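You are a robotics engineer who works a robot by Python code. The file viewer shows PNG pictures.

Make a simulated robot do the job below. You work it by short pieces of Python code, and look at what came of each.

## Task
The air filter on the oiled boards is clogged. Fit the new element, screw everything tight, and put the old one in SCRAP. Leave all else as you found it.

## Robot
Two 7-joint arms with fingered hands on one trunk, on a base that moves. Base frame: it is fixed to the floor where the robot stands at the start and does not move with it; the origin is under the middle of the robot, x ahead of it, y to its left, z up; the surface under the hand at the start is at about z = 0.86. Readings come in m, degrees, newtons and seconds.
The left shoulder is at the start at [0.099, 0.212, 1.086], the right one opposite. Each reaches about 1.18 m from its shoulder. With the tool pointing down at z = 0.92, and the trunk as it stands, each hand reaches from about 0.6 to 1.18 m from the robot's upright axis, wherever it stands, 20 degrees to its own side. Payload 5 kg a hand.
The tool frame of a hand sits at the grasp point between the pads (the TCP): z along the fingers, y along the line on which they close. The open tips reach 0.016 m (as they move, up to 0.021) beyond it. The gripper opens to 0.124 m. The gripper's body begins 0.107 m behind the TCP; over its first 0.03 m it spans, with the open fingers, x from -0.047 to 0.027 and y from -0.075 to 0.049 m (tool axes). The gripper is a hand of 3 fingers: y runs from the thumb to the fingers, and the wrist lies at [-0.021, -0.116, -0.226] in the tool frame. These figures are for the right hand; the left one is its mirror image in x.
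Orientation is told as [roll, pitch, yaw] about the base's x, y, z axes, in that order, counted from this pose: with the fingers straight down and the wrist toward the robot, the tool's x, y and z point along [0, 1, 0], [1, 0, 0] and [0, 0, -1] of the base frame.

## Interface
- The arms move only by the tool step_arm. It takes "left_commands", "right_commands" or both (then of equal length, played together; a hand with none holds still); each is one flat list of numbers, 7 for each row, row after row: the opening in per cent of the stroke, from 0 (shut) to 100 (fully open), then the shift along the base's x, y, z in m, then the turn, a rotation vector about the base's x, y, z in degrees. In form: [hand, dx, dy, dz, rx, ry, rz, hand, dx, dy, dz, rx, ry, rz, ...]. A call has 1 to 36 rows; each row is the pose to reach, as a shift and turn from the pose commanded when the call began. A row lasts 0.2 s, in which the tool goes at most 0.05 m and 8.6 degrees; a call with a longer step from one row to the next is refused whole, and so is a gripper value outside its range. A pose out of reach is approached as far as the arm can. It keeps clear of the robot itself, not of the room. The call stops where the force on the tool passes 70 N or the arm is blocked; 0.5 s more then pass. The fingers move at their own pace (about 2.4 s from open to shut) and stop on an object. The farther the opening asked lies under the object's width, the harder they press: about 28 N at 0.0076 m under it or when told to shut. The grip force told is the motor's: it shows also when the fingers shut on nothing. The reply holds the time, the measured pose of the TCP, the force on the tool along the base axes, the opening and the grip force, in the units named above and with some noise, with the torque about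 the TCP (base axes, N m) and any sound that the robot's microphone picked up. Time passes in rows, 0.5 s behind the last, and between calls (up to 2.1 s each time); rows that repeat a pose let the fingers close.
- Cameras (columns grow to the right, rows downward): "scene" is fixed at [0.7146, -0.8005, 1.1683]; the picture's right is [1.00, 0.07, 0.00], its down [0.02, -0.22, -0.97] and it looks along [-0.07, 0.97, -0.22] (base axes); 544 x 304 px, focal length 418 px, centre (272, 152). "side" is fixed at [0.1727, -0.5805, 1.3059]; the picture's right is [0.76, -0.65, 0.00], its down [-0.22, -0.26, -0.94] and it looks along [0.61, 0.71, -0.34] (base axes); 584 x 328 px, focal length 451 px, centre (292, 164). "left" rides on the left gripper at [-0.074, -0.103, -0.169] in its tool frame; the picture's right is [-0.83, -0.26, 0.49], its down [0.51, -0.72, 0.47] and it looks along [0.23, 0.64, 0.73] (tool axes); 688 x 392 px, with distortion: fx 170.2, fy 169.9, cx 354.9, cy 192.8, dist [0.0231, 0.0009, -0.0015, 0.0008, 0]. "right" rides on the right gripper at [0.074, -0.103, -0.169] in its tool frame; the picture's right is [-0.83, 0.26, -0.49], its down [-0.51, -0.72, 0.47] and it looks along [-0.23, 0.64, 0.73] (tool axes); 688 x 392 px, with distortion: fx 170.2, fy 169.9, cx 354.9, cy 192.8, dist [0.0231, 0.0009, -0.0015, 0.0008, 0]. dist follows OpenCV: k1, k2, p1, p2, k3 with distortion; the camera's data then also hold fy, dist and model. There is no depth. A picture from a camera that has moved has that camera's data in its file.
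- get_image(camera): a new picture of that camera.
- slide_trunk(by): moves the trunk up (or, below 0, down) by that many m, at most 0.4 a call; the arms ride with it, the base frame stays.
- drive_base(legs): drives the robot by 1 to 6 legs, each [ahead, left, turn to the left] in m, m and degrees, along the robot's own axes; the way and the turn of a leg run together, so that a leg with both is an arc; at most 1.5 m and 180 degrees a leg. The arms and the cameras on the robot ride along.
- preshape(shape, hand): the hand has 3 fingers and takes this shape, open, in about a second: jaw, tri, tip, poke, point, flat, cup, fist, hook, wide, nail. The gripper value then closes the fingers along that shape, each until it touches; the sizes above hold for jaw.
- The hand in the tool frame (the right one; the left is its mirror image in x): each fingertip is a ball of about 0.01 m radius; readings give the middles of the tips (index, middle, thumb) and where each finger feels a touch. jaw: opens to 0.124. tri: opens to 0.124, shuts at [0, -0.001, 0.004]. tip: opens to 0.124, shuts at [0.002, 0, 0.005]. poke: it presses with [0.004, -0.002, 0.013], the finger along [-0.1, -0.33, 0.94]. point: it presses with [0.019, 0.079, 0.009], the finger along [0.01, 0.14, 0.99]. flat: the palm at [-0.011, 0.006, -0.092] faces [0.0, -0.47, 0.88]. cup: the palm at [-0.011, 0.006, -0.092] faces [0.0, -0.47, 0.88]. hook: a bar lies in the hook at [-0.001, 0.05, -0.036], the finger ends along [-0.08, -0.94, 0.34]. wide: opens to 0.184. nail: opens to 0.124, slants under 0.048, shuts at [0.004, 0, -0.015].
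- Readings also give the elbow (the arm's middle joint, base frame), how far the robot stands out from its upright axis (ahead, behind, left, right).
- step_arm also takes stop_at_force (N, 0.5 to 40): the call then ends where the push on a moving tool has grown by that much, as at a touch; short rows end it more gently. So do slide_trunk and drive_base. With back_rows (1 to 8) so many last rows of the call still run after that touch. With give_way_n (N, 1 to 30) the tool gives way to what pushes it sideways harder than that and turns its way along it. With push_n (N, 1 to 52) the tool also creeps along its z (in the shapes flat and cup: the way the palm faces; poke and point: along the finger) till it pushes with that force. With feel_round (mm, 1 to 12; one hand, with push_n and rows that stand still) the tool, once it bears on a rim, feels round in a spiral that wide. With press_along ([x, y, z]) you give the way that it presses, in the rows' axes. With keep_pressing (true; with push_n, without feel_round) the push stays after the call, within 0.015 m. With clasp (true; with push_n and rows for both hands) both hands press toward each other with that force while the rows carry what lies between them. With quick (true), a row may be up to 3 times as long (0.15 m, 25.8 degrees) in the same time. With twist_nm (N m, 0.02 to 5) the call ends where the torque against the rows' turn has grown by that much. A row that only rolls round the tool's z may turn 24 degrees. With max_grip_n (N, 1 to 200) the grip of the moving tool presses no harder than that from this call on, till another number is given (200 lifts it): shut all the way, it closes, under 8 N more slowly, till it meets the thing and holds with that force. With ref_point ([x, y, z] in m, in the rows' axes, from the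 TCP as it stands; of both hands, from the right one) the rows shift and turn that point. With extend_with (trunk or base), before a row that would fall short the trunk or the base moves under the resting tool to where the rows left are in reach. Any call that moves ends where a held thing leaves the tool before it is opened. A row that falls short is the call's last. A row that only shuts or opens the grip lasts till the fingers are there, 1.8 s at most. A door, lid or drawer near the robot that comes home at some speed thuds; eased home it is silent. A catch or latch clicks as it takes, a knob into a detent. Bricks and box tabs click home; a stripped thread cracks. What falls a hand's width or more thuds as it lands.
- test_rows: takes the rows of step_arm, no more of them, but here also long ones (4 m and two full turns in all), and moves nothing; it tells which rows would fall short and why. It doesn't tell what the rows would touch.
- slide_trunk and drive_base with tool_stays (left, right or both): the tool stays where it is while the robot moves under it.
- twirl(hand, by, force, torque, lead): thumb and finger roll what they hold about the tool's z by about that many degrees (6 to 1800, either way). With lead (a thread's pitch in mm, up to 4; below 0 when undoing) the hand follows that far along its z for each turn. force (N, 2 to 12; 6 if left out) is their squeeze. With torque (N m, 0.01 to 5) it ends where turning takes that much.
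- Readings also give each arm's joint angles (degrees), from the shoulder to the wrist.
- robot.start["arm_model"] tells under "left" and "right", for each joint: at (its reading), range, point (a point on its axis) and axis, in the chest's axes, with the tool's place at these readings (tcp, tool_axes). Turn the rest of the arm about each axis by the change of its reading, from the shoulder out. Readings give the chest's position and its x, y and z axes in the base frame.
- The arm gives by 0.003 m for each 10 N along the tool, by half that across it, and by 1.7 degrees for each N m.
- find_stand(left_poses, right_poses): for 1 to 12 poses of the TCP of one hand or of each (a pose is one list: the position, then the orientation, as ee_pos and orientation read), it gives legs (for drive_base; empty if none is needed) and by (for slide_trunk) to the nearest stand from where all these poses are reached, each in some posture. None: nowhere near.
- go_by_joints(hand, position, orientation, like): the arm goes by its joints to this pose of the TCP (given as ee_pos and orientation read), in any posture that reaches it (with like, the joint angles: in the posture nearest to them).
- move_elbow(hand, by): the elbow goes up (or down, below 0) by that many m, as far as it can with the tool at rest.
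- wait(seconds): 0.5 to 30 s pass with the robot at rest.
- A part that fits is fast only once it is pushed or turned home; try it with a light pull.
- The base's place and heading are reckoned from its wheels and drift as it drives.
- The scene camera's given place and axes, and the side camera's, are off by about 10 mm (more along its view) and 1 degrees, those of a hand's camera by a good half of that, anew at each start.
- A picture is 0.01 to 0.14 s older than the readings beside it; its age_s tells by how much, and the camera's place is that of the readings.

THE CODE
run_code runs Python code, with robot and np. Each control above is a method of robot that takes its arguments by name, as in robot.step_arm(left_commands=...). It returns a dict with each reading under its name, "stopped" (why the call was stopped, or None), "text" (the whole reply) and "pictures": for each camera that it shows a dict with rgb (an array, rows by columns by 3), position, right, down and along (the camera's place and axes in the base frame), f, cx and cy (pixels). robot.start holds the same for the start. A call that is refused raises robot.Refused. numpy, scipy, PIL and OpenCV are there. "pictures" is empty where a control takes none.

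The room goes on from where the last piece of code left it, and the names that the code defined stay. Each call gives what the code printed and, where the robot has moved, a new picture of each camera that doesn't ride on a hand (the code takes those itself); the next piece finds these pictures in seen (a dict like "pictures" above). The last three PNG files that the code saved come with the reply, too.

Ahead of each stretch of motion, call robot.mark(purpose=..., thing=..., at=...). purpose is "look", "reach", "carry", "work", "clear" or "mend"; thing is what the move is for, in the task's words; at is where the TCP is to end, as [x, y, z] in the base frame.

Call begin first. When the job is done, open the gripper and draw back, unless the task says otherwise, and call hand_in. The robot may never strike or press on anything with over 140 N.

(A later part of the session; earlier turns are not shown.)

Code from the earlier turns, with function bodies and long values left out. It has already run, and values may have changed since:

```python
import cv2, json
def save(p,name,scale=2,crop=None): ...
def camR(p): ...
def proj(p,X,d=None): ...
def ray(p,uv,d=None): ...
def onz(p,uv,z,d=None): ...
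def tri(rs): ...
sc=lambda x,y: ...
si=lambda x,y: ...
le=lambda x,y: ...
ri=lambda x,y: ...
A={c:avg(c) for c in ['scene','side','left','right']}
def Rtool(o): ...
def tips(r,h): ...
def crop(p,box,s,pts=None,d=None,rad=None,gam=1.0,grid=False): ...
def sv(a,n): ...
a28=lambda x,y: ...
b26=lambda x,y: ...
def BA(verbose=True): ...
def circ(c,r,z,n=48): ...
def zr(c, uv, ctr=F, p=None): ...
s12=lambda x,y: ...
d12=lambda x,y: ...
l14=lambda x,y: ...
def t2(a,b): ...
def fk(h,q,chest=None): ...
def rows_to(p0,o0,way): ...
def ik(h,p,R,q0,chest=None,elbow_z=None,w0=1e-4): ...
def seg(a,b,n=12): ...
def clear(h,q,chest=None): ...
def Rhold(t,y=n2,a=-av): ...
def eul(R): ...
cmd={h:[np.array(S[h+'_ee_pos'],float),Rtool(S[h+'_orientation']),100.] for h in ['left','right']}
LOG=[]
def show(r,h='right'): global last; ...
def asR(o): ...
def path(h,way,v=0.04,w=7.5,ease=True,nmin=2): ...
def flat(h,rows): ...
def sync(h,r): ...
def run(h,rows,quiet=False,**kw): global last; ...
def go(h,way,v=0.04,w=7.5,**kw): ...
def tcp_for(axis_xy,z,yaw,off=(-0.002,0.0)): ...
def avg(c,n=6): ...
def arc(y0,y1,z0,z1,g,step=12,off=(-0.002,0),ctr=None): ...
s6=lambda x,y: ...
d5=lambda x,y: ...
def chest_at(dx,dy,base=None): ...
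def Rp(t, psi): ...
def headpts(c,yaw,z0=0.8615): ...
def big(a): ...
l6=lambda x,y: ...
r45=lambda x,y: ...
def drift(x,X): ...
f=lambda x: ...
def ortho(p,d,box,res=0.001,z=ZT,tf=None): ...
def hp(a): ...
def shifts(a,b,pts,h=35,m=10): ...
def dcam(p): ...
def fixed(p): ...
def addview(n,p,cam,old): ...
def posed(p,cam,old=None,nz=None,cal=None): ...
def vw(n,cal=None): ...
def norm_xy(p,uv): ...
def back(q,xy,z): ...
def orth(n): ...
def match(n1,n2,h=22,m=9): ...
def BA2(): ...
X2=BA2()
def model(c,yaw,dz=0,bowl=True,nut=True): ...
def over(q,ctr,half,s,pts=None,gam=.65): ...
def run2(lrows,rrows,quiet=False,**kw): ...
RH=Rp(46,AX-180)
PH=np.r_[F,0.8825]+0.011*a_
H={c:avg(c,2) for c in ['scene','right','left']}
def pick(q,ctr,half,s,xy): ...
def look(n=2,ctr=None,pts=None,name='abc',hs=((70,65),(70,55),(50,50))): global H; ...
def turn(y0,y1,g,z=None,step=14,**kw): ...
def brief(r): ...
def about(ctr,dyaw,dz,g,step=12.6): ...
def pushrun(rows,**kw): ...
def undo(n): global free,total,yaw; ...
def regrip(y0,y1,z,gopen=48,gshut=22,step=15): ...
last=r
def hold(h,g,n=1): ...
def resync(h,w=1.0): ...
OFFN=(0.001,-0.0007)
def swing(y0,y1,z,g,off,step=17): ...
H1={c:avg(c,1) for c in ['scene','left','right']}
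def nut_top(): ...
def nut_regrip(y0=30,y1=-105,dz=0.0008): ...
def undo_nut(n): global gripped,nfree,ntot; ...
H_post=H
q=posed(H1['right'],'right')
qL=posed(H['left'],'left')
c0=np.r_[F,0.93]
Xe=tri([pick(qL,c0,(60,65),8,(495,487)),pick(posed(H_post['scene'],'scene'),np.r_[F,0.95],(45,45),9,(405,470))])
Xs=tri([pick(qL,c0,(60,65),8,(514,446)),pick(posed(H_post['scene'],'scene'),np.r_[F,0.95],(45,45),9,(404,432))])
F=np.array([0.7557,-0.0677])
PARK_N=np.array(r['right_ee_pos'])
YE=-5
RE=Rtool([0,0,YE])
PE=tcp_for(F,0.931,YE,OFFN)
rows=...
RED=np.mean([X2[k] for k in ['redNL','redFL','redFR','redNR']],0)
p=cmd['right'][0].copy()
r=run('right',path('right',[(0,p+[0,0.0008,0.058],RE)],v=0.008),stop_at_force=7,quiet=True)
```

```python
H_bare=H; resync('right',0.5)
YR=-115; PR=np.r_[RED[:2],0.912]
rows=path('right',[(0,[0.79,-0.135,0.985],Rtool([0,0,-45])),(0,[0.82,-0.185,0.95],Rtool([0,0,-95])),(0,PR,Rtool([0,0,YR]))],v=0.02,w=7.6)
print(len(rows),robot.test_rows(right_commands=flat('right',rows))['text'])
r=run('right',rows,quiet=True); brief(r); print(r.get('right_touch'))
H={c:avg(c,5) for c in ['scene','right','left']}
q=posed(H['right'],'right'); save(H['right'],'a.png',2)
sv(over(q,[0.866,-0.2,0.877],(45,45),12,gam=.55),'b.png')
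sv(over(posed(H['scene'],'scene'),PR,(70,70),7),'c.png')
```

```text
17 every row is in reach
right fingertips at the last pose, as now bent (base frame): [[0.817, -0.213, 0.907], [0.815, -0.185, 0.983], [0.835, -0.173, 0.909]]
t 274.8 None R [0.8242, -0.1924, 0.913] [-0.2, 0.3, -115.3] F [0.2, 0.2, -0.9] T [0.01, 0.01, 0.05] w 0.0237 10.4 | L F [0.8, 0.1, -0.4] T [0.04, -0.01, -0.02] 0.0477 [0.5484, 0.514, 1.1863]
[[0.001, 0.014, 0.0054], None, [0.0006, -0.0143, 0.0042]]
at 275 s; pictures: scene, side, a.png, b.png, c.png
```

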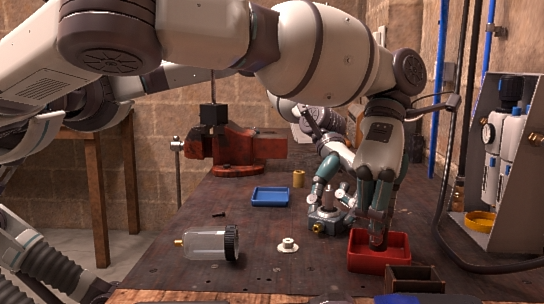

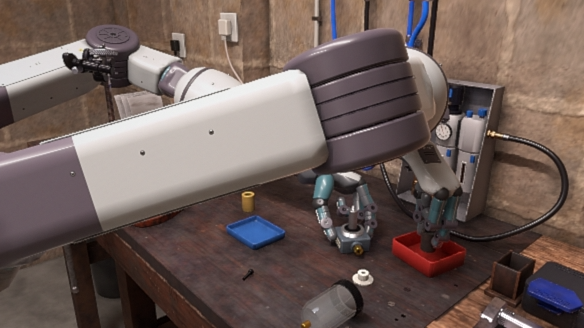

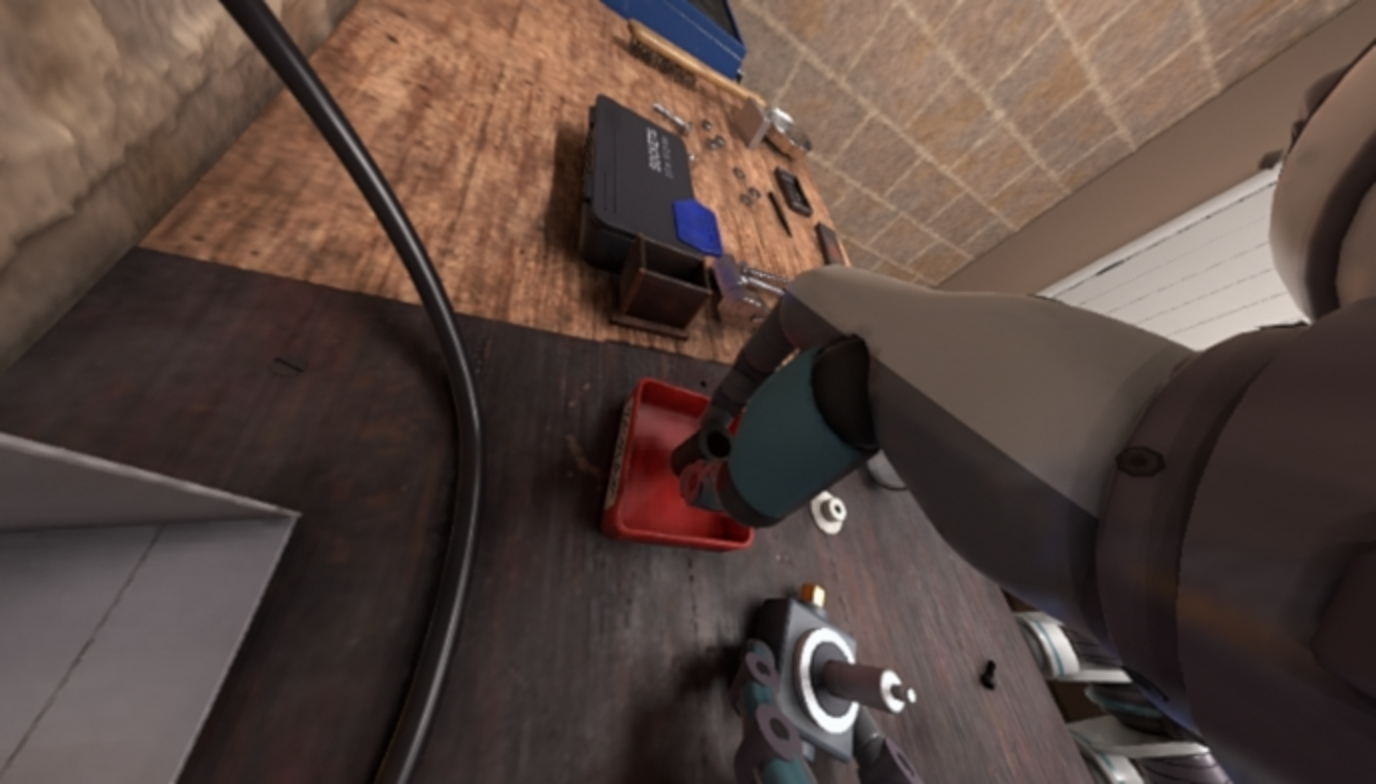

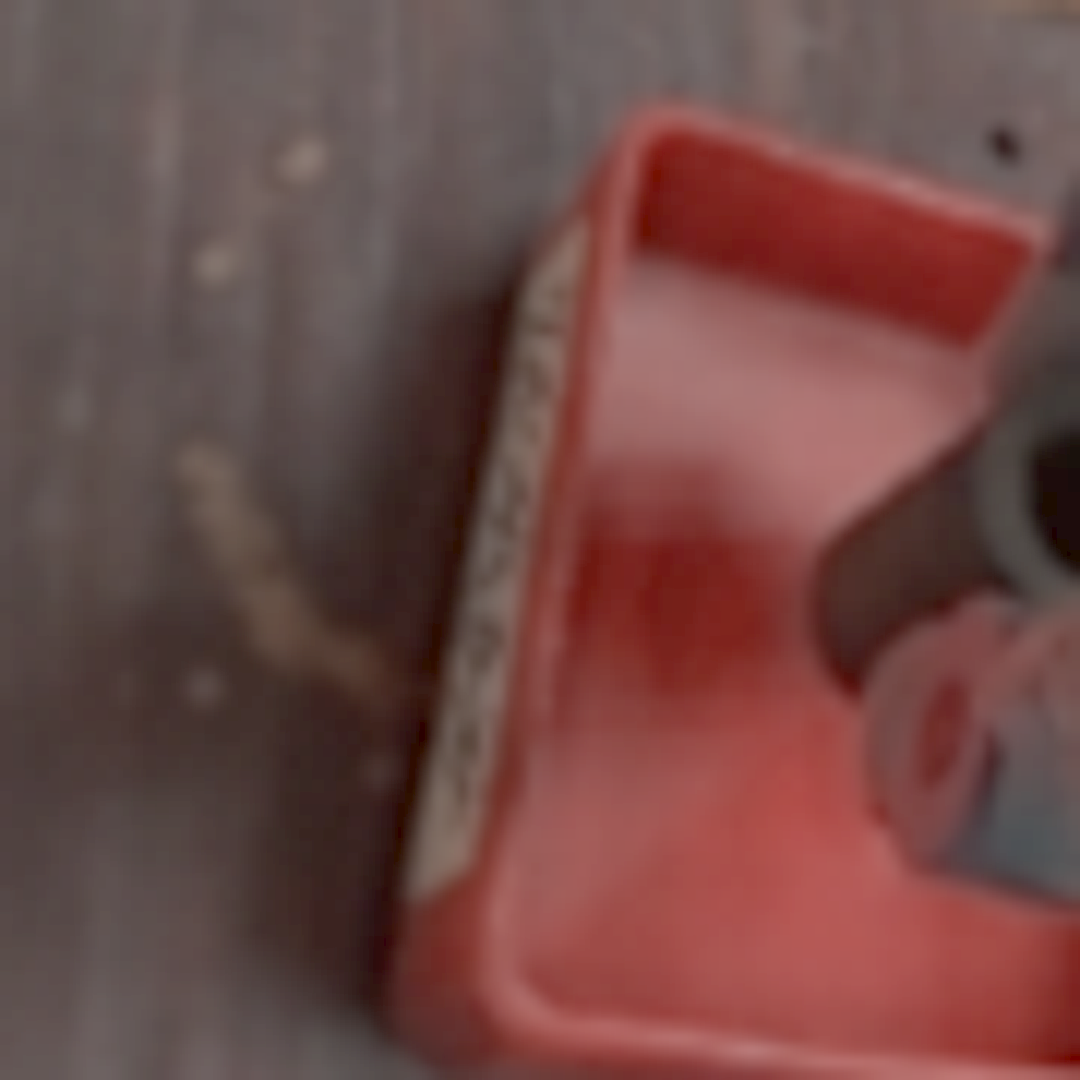

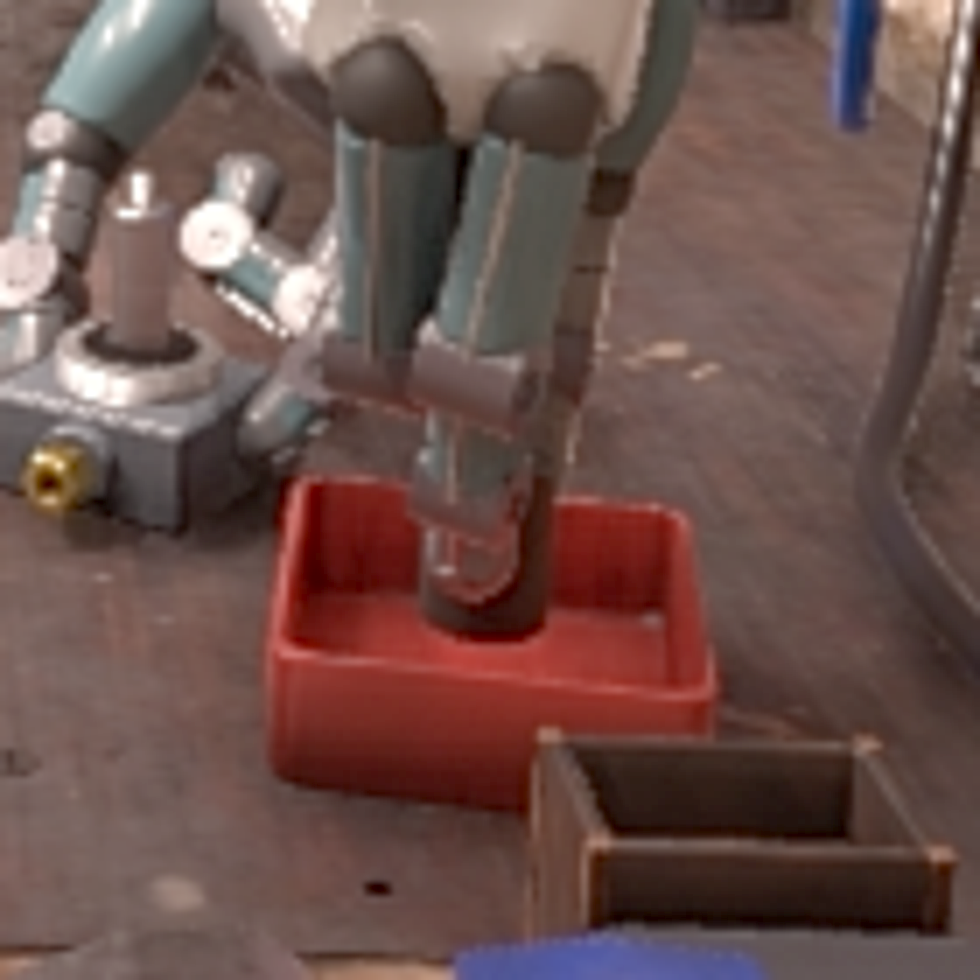

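```python
H_tray0=H; resync('right',0.5); p,R,_=cmd['right']
r=run('right',[(0,np.r_[PR[:2],0.912-0.003*i],R) for i in range(1,9)],stop_at_force=2.5,quiet=True); brief(r)
H={c:avg(c,8 if c=='right' else 2) for c in ['scene','right','left']}; H_tray=H
def rect(q,off):
    a=X2['redFR'].copy(); b=X2['redFL'].copy(); u=(b-a); u[2]=0; Lx=np.linalg.norm(u); u/=Lx; n=np.array([u[1],-u[0],0])
    s=np.linspace(0,Lx,700); z=np.linspace(0.897,0.855,300); Sg,Zg=np.meshgrid(s,z)
    X=a*[1,1,0]+n*off+Sg.reshape(-1,1)*u+Zg.reshape(-1,1)*[0,0,1]; uv=proj(q,X)-0.5
    o=cv2.remap(q['rgb'],uv[:,0].reshape(Sg.shape).astype(np.float32),uv[:,1].reshape(Sg.shape).astype(np.float32),cv2.INTER_CUBIC).astype(float)[...,1]
    return np.clip((o-np.percentile(o,20))/(np.percentile(o,99.5)-np.percentile(o,20))*255,0,255).astype(np.uint8)
sv(np.vstack([rect(posed(H_tray0['right'],'right'),0.002),rect(posed(H['right'],'right'),0.002)]),'a.png')
```

```text
t 276.9 stopped in row 8 (right hand): the force on the tool changed by as much as was asked; the commanded pose now lies on the row's line, as far along as the tool got R [0.8249, -0.1922, 0.8951] [-0.1, 0.3, -115.2] F [0.0, -0.3, 1.5] T [0.03, -0.04, -0.02] w 0.0236 10.4 | L F [1.0, 0.6, 0.4] T [0.01, -0.08, 0.03] 0.0477 [0.5484, 0.514, 1.1863]
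    {'stopped in row 8 (right hand)': "the force on the tool changed by as much as was asked; the commanded pose now lies on the row's line, as far along as the tool got"}
at 277 s; pictures: scene, side, a.png
```

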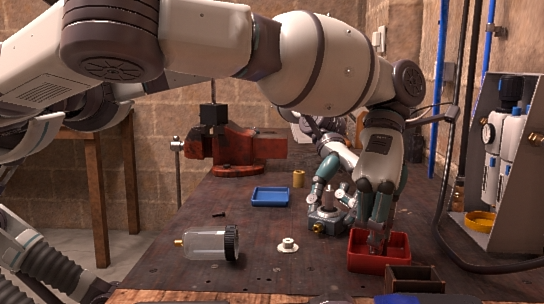

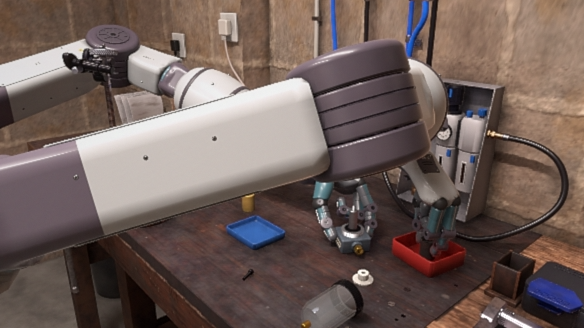

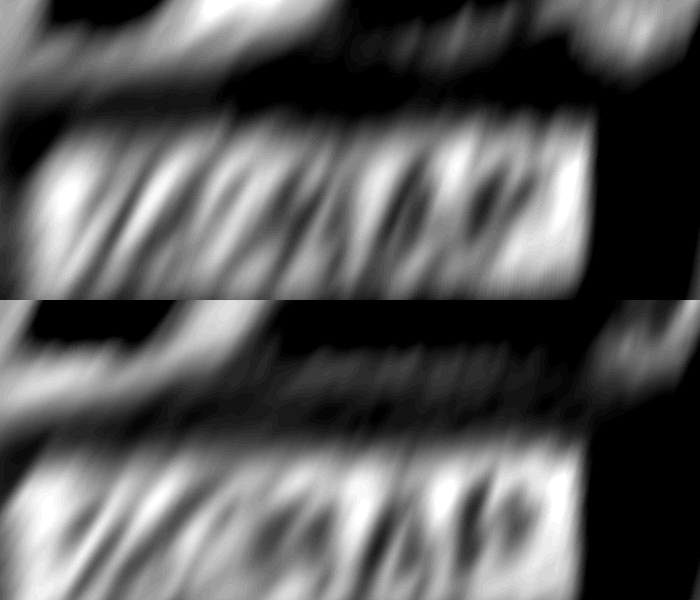

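```python
robot.mark(purpose='clear',thing='old element',at=[0.69,-0.165,0.94])
r=run('right',hold('right',27),quiet=True); brief(r)
p,R,_=cmd['right']; p=p.copy()
YP=15
rows=path('right',[(27,p+[0,0,0.02],R),(27,p+[-0.003,0,0.045],Rtool([0,0,-108])),(27,[0.76,-0.19,0.955],Rtool([0,0,-50])),(27,np.r_[PARK_N[:2],0.925],Rtool([0,0,YP]))],v=0.016,w=7.6)
print(len(rows)); r=run('right',rows,quiet=True); brief(r)
H={c:avg(c,3) for c in ['scene','right','left']}; H_overnut=H
sv(over(posed(H['right'],'right'),PARK_N-[0,0,0.01],(50,45),9),'b.png')
sv(over(posed(H['left'],'left'),np.r_[F,0.92],(110,70),6),'a.png')
N=X2['newtop'][:2]
def sim(h,rows,q=None):
    q=np.array(last[h+'_joint angles']) if q is None else q
    for g,p,R in rows:
        q,e=ik(h,p,asR(R),q,last,w0=3e-3); pts=fk(h,q,last)[0]; print(np.round(p,3),q.round(0),round(e,4),pts[3].round(2),pts[5].round(2),[float(v) for v in clear(h,q,last)])
    return q
TN=42; RK=Rp(TN,-145); PK=np.r_[N,0.8865]-0.004*RK[:,2]
wayL=[(62,PH-0.03*RH[:,2],RH),(55,[0.785,0.04,0.955],Rp(44,-127)),(40,[0.745,0.17,0.955],Rp(TN,-141)),(36,PK-0.045*RK[:,2],RK)]
rowsL=path('left',wayL,v=0.025); q=sim('left',rowsL+[(36,PK,RK)])
```

```text
t 278.4 None R [0.8248, -0.1922, 0.8948] [-0.2, 0.3, -115.2] F [-0.3, -0.5, -0.6] T [0.01, -0.03, 0.01] w 0.0328 0.1 | L F [0.5, 1.4, -0.2] T [-0.04, -0.09, -0.01] 0.0477 [0.5484, 0.514, 1.1863]
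23
t 283.6 None R [0.6846, -0.165, 0.9246] [0.1, -0.3, 14.7] F [-0.5, 0.0, 0.4] T [0.01, 0.01, 0.0] w 0.0328 0.1 | L F [-0.3, -1.2, 0.2] T [-0.02, -0.02, -0.01] 0.0477 [0.5484, 0.514, 1.1863]
[ 0.768 -0.053  0.891] [ 141.   20. -118.   91.  137.  -14.   23.] 0.0 [0.55 0.52 1.19] [0.76 0.16 1.03] [0.159, 0.136]
[ 0.773 -0.043  0.901] [ 142.   22. -117.   91.  137.  -16.   23.] 0.0 [0.54 0.53 1.19] [0.76 0.17 1.04] [0.164, 0.141]
[ 0.777 -0.029  0.914] [ 141.   23. -115.   91.  138.  -19.   21.] 0.0 [0.54 0.54 1.19] [0.77 0.18 1.06] [0.169, 0.148]
[ 0.78  -0.012  0.929] [ 141.   25. -113.   90.  138.  -23.   18.] 0.0 [0.54 0.55 1.19] [0.78 0.2  1.07] [0.176, 0.158]
[0.783 0.009 0.945] [ 141.   27. -110.   89.  139.  -27.   15.] 0.0 [0.53 0.57 1.18] [0.79 0.22 1.09] [0.184, 0.17]
[0.785 0.033 0.954] [ 140.   29. -108.   89.  140.  -32.   12.] 0.0 [0.52 0.58 1.18] [0.79 0.24 1.1 ] [0.192, 0.178]
[0.783 0.058 0.955] [ 139.   31. -107.   88.  141.  -36.    7.] 0.0 [0.52 0.6  1.17] [0.8  0.26 1.1 ] [0.196, 0.176]
[0.777 0.086 0.955] [ 138.   34. -105.   88.  142.  -40.    3.] 0.0 [0.51 0.62 1.16] [0.8  0.29 1.1 ] [0.2, 0.176]
[0.768 0.113 0.955] [ 137.   36. -104.   89.  142.  -44.   -0.] 0.0 [0.5  0.63 1.15] [0.8  0.31 1.11] [0.205, 0.177]
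[0.757 0.139 0.955] [ 137.   38. -103.   89.  143.  -47.   -4.] 0.0 [0.49 0.65 1.15] [0.8  0.34 1.11] [0.211, 0.179]
[0.748 0.162 0.955] [ 136.   40. -102.   90.  144.  -50.   -6.] 0.0 [0.48 0.66 1.15] [0.8  0.36 1.11] [0.217, 0.183]
[0.741 0.18  0.953] [ 136.   42. -102.   90.  144.  -53.   -9.] 0.0 [0.48 0.67 1.14] [0.8  0.37 1.11] [0.221, 0.184]
[0.735 0.195 0.943] [ 135.   43. -101.   90.  144.  -54.  -11.] 0.0 [0.47 0.68 1.13] [0.8  0.39 1.1 ] [0.224, 0.179]
[0.73  0.206 0.932] [ 134.   44. -101.   91.  145.  -55.  -13.] 0.0 [0.47 0.69 1.13] [0.8  0.4  1.08] [0.225, 0.174]
[0.726 0.214 0.923] [ 133.   45. -101.   91.  145.  -55.  -14.] 0.0 [0.46 0.69 1.12] [0.8  0.4  1.08] [0.226, 0.17]
[0.701 0.197 0.889] [ 132.   45. -103.   95.  143.  -51.  -13.] 0.0 [0.46 0.7  1.11] [0.77 0.39 1.04] [0.225, 0.129]
at 284 s; pictures: scene, side, b.png, a.png
```

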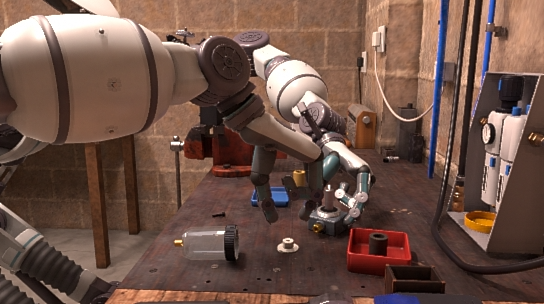

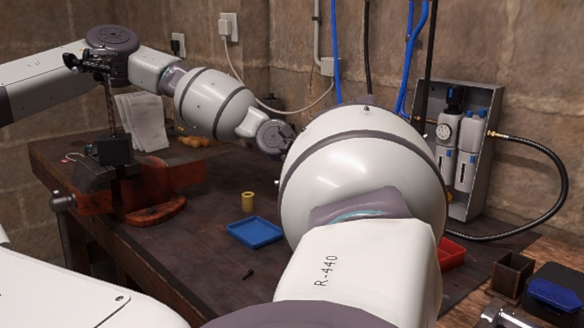

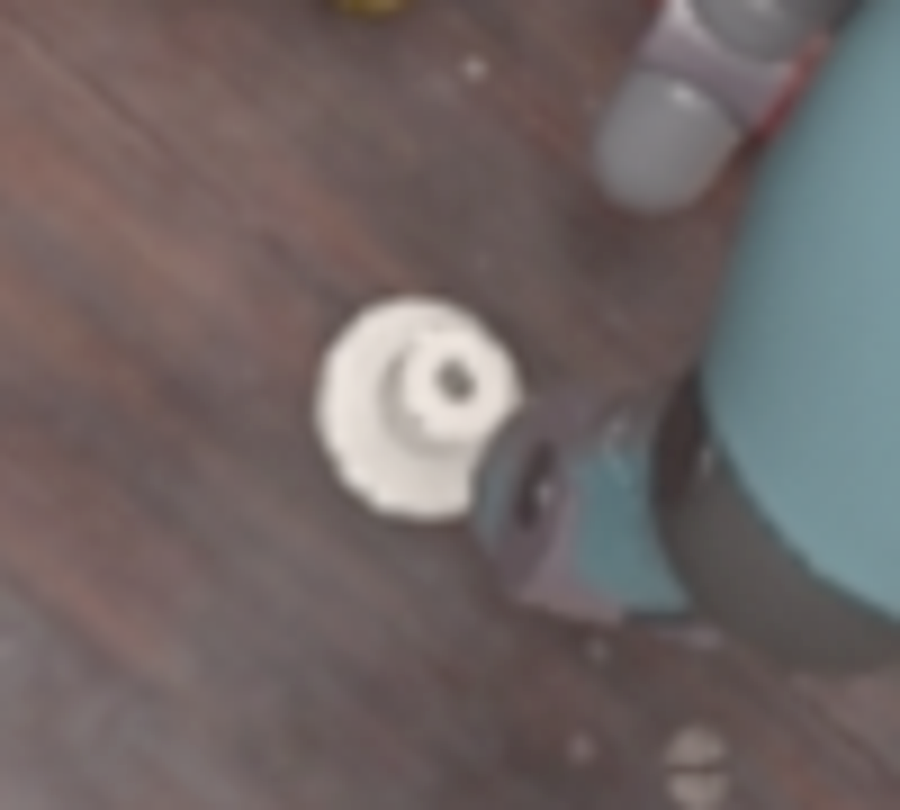

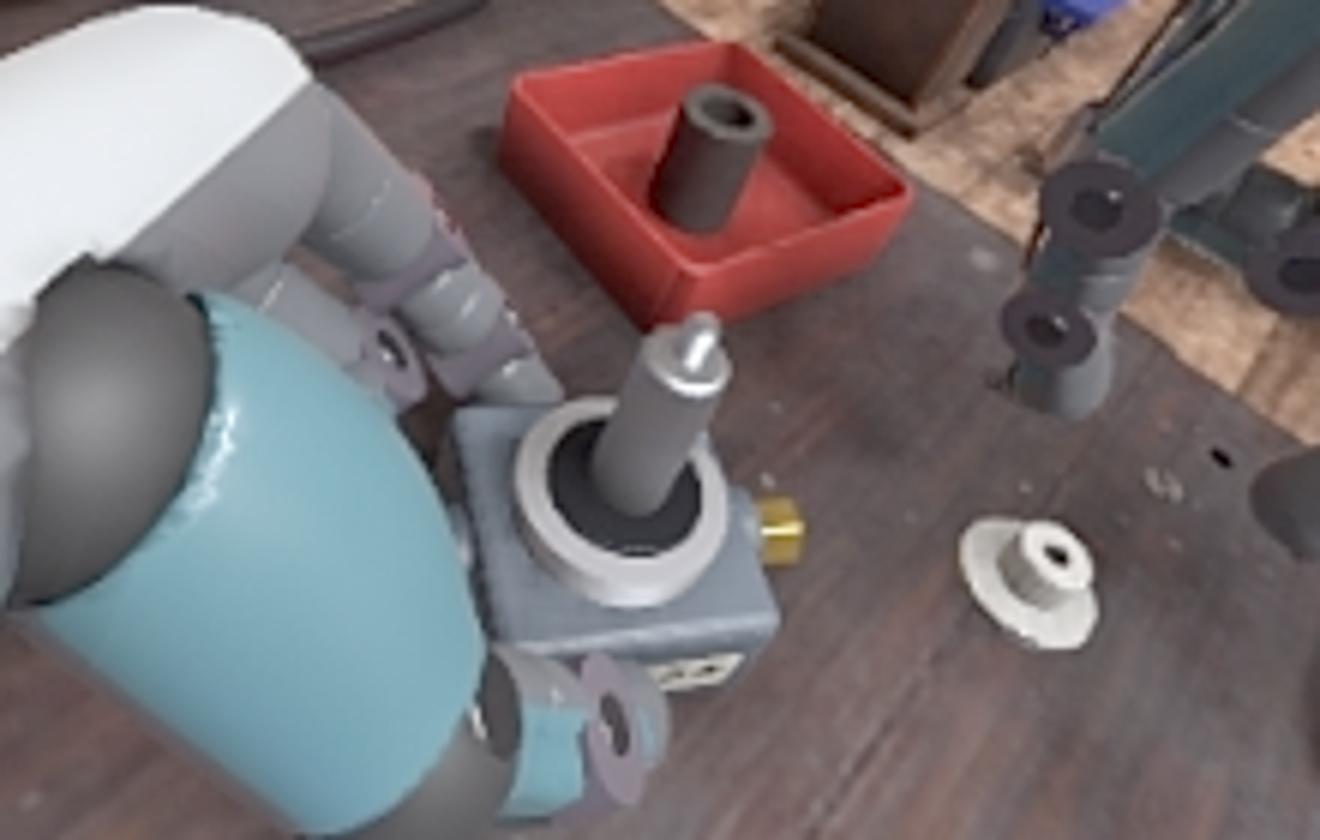

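```python
robot.mark(purpose='clear',thing='filter head',at=(PH-0.03*RH[:,2]).tolist())
r=run('left',hold('left',60),quiet=True)
robot.mark(purpose='reach',thing='new element',at=PK.tolist())
r=run('left',path('left',wayL,v=0.025)); print(clear('left',last['left_joint angles'],last))
H={c:avg(c,3) for c in ['scene','right','left','side']}; H_k=H
pts=np.r_[circ(N,0.014,0.8978,24),circ(N,0.014,0.8605,24),tips(last,'left')]
sv(over(posed(H['left'],'left'),np.r_[N,0.885],(60,65),8,pts),'a.png')
sv(over(posed(H['side'],'side'),np.r_[N,0.9],(45,45),9,pts),'b.png')
sv(over(posed(H['right'],'right'),np.r_[F,0.9],(60,55),8,np.r_[circ(F,0.007,0.937,16),circ(F,0.021,0.901,24)]),'c.png')
```

```text
t 288.6 stopped: None
left {'ee_pos': [0.725, 0.2147, 0.9237], 'orientation': [-41.9, -0.1, -55.1], 'ft_force': [0.6, -0.1, 0.0], 'torque': [0.01, -0.02, -0.03], 'gripper_width': 0.0449, 'grasp_force': 0.2, 'shape': 'tip', 'fingertips': [[-0.0011, 0.0324, 0.0051], [0.0129, -0.0043, -0.0569], [-0.0003, -0.0336, 0.0039]], 'joint angles': [131.8, 45.2, -98.5, 91.2, 142.4, -56.5, -12.4], 'elbow': [0.464, 0.6961, 1.1102]}
{"left joints allow a turn about the tool's z of": [100.0, -180.0]}
(np.float64(0.223), np.float64(0.168))
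at 289 s; pictures: scene, side, a.png, b.png, c.png
```

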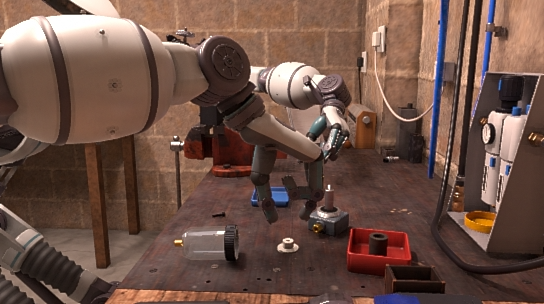

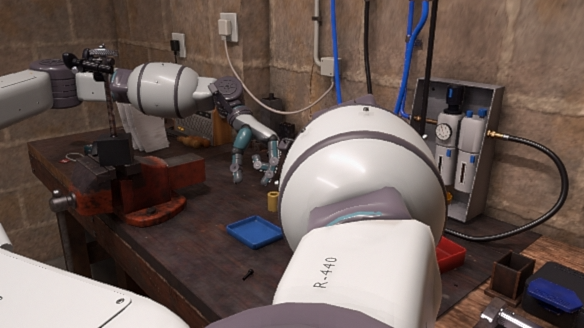

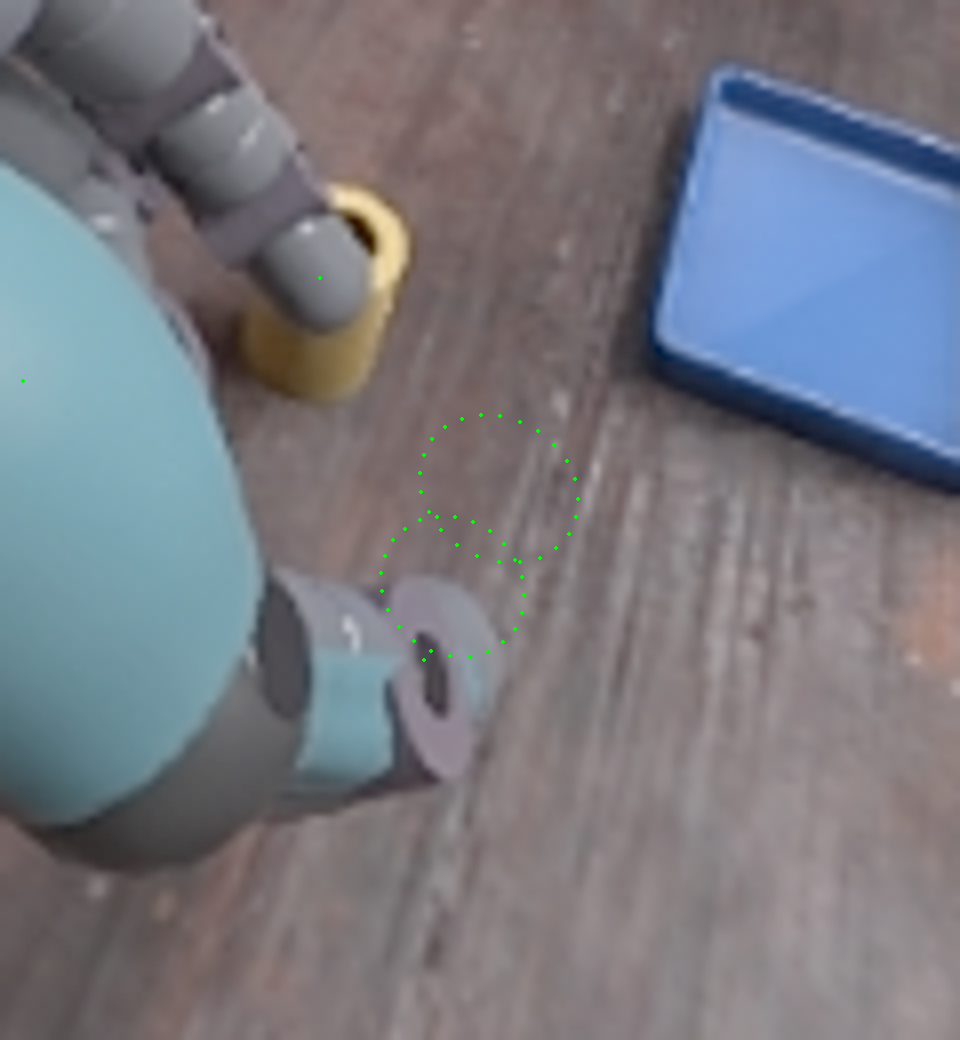

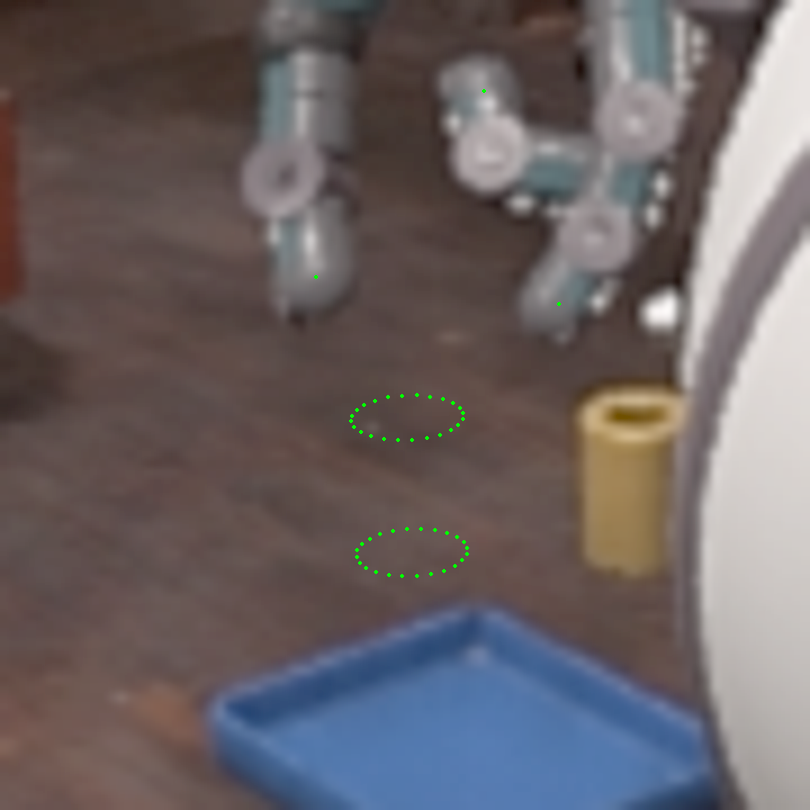

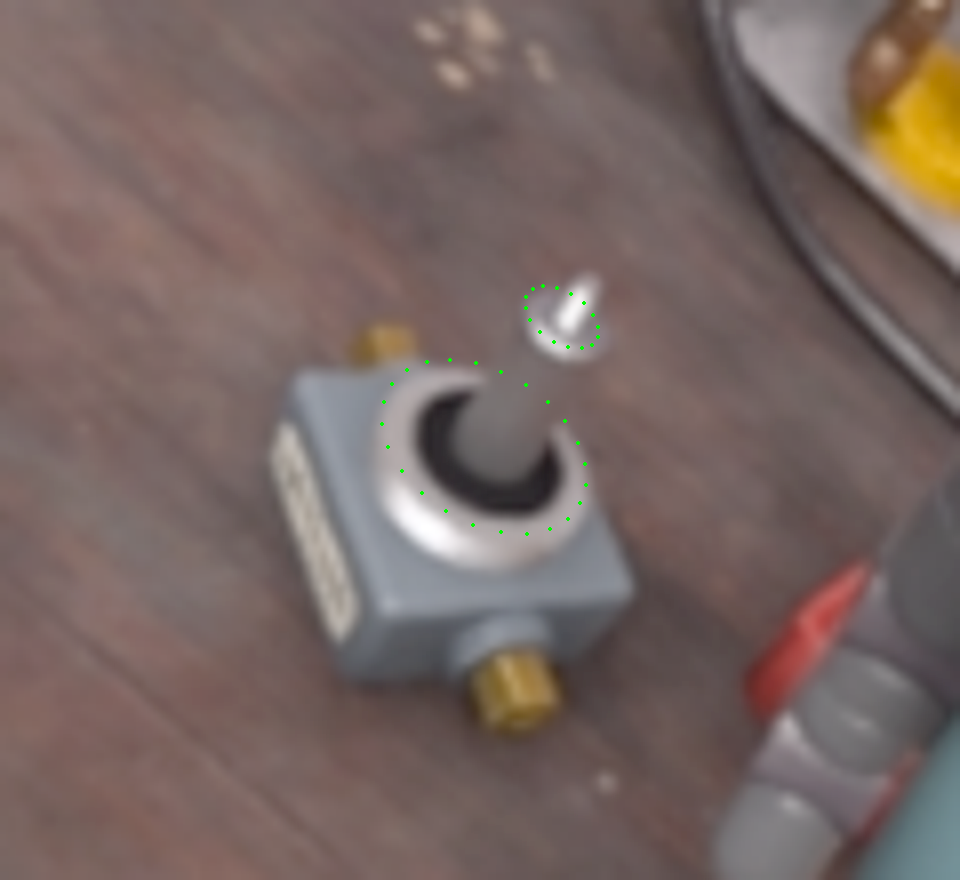

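```python
qL=posed(H['left'],'left'); qS=posed(H['side'],'side'); qR=posed(H['right'],'right')
Xn,e=tri([pick(qL,np.r_[N,0.885],(60,65),8,(345,236)),pick(qS,np.r_[N,0.9],(45,45),9,(636,415))]); print(Xn,e)
N2=Xn[:2]
pts=np.r_[circ(N2,0.014,0.8978,24),circ(N2,0.014,0.8605,24)]
sv(over(qL,np.r_[N2,0.88],(30,30),14,pts),'a.png')
sv(np.hstack([over(qS,np.r_[N2,0.88],(22,22),14,pts),over(qR,np.r_[N2,0.88],(22,22),14,pts)]),'b.png')
save(H['left'],'c.png',2)
print(LOG[-1]['text'][-600:])
```

```text
[0.74212122 0.15693857 0.89882221] [0.0, 0.0]

right_gripper_width: 0.0328
right_grasp_force: 0.1
right_shape: tip
right_fingertips: [[0.0008, 0.0267, 0.0046], [-0.0116, -0.0046, -0.0569], [-0.0004, -0.0282, 0.004]]
right_joint angles: [149.4, 76.3, -106.8, 121.7, -102.9, 60.2, -145.0]
right_elbow: [0.2386, -0.5054, 1.1302]
left joints allow a turn about the tool's z of: [100.0, -180.0]
trunk travel left (down, up): [-0.272, 0.291]
robot x, y, heading: [0.0012, 0.1643, 0.2]
stands out: [0.861, 0.298, 0.613, 0.753]
chest position: [0.0842, 0.1677, 1.0936]
chest axes: [[0.805, -0.0002, -0.5933], [0.0003, 1.0, 0.0], [0.5933, -0.0002, 0.805]]
at 289 s; pictures: a.png, b.png, c.png
```

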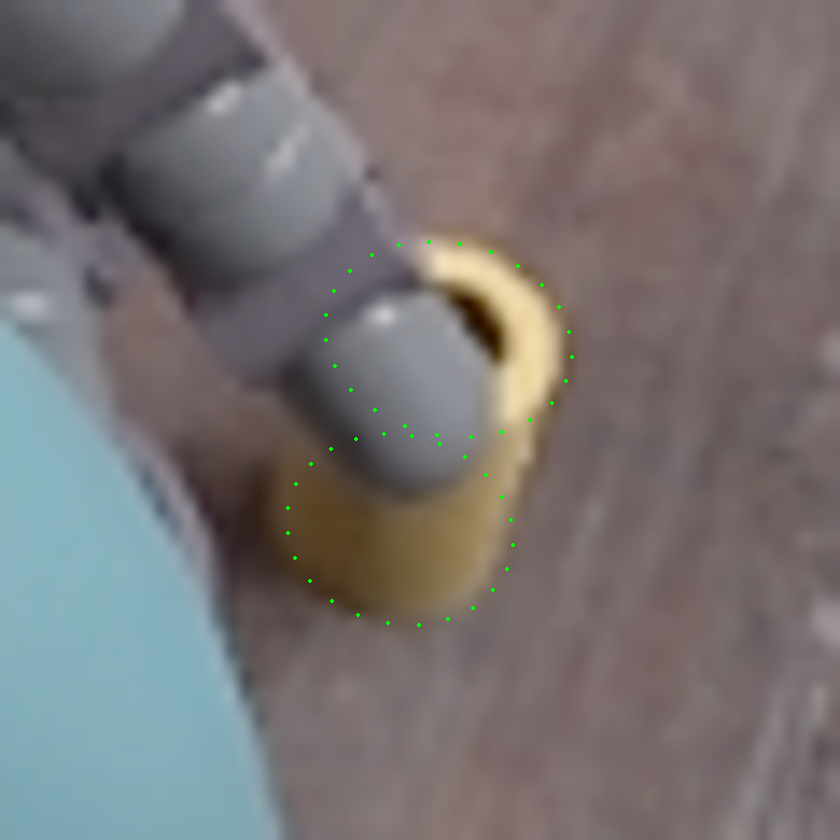

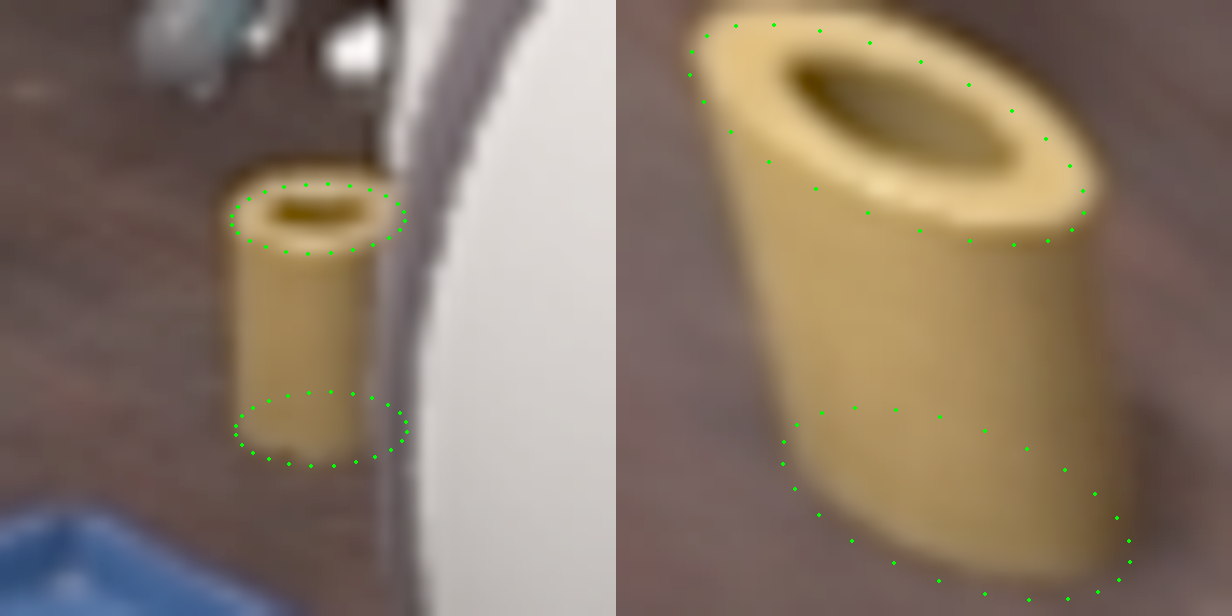

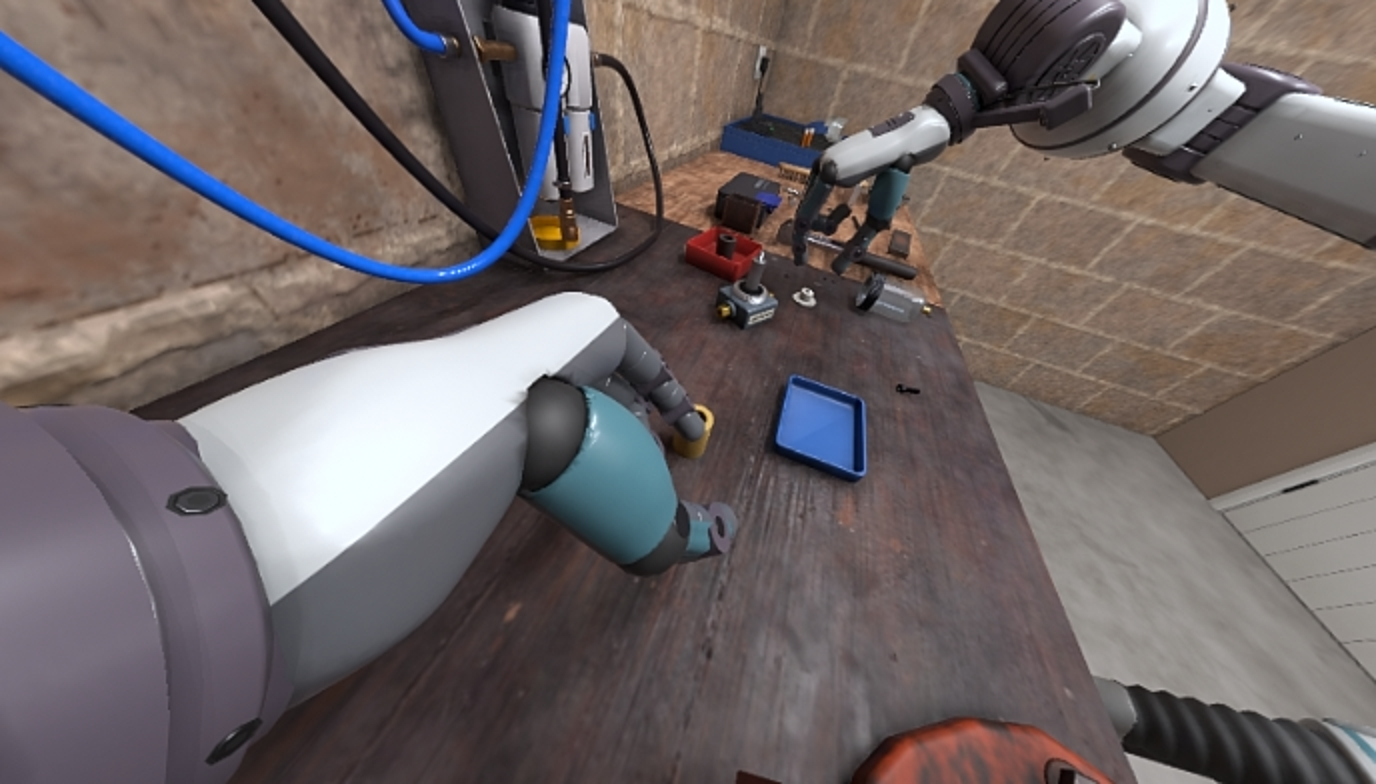

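```python
N=np.array([0.7428,0.1570]); resync('left',0.7)
RK=Rp(TN,-140); PK=np.r_[N,0.8875]-0.004*RK[:,2]+0.0007*RK[:,1]
robot.mark(purpose='reach',thing='new element',at=PK.tolist())
r=go('left',[(36,PK-0.047*RK[:,2],RK),(33,PK-0.018*RK[:,2],RK)],v=0.013); print(clear('left',last['left_joint angles'],last))
H={c:avg(c,2) for c in ['right','left','side']}
pts=np.r_[circ(N,0.014,0.8985,24),circ(N,0.014,0.861,24),tips(last,'left')]
sv(over(posed(H['left'],'left'),np.r_[N,0.885],(40,45),11,pts),'a.png')
sv(over(posed(H['right'],'right'),np.r_[N,0.89],(70,50),8,pts),'b.png')
```

```text
t 290.7 stopped: None
left {'ee_pos': [0.7549, 0.1652, 0.9027], 'orientation': [-42.1, 0.1, -50.2], 'ft_force': [0.1, -0.1, -0.4], 'torque': [0.01, 0.0, 0.02], 'gripper_width': 0.041, 'grasp_force': 0.1, 'shape': 'tip', 'fingertips': [[-0.0011, 0.0288, 0.005], [0.013, -0.0037, -0.0565], [0.0007, -0.0314, 0.0041]], 'joint angles': [131.0, 40.2, -100.2, 88.5, 141.1, -49.7, -8.5], 'elbow': [0.4897, 0.6615, 1.1087]}
{"left joints allow a turn about the tool's z of": [100.0, -170.0]}
(np.float64(0.203), np.float64(0.148))
at 291 s; pictures: scene, side, a.png, b.png
```

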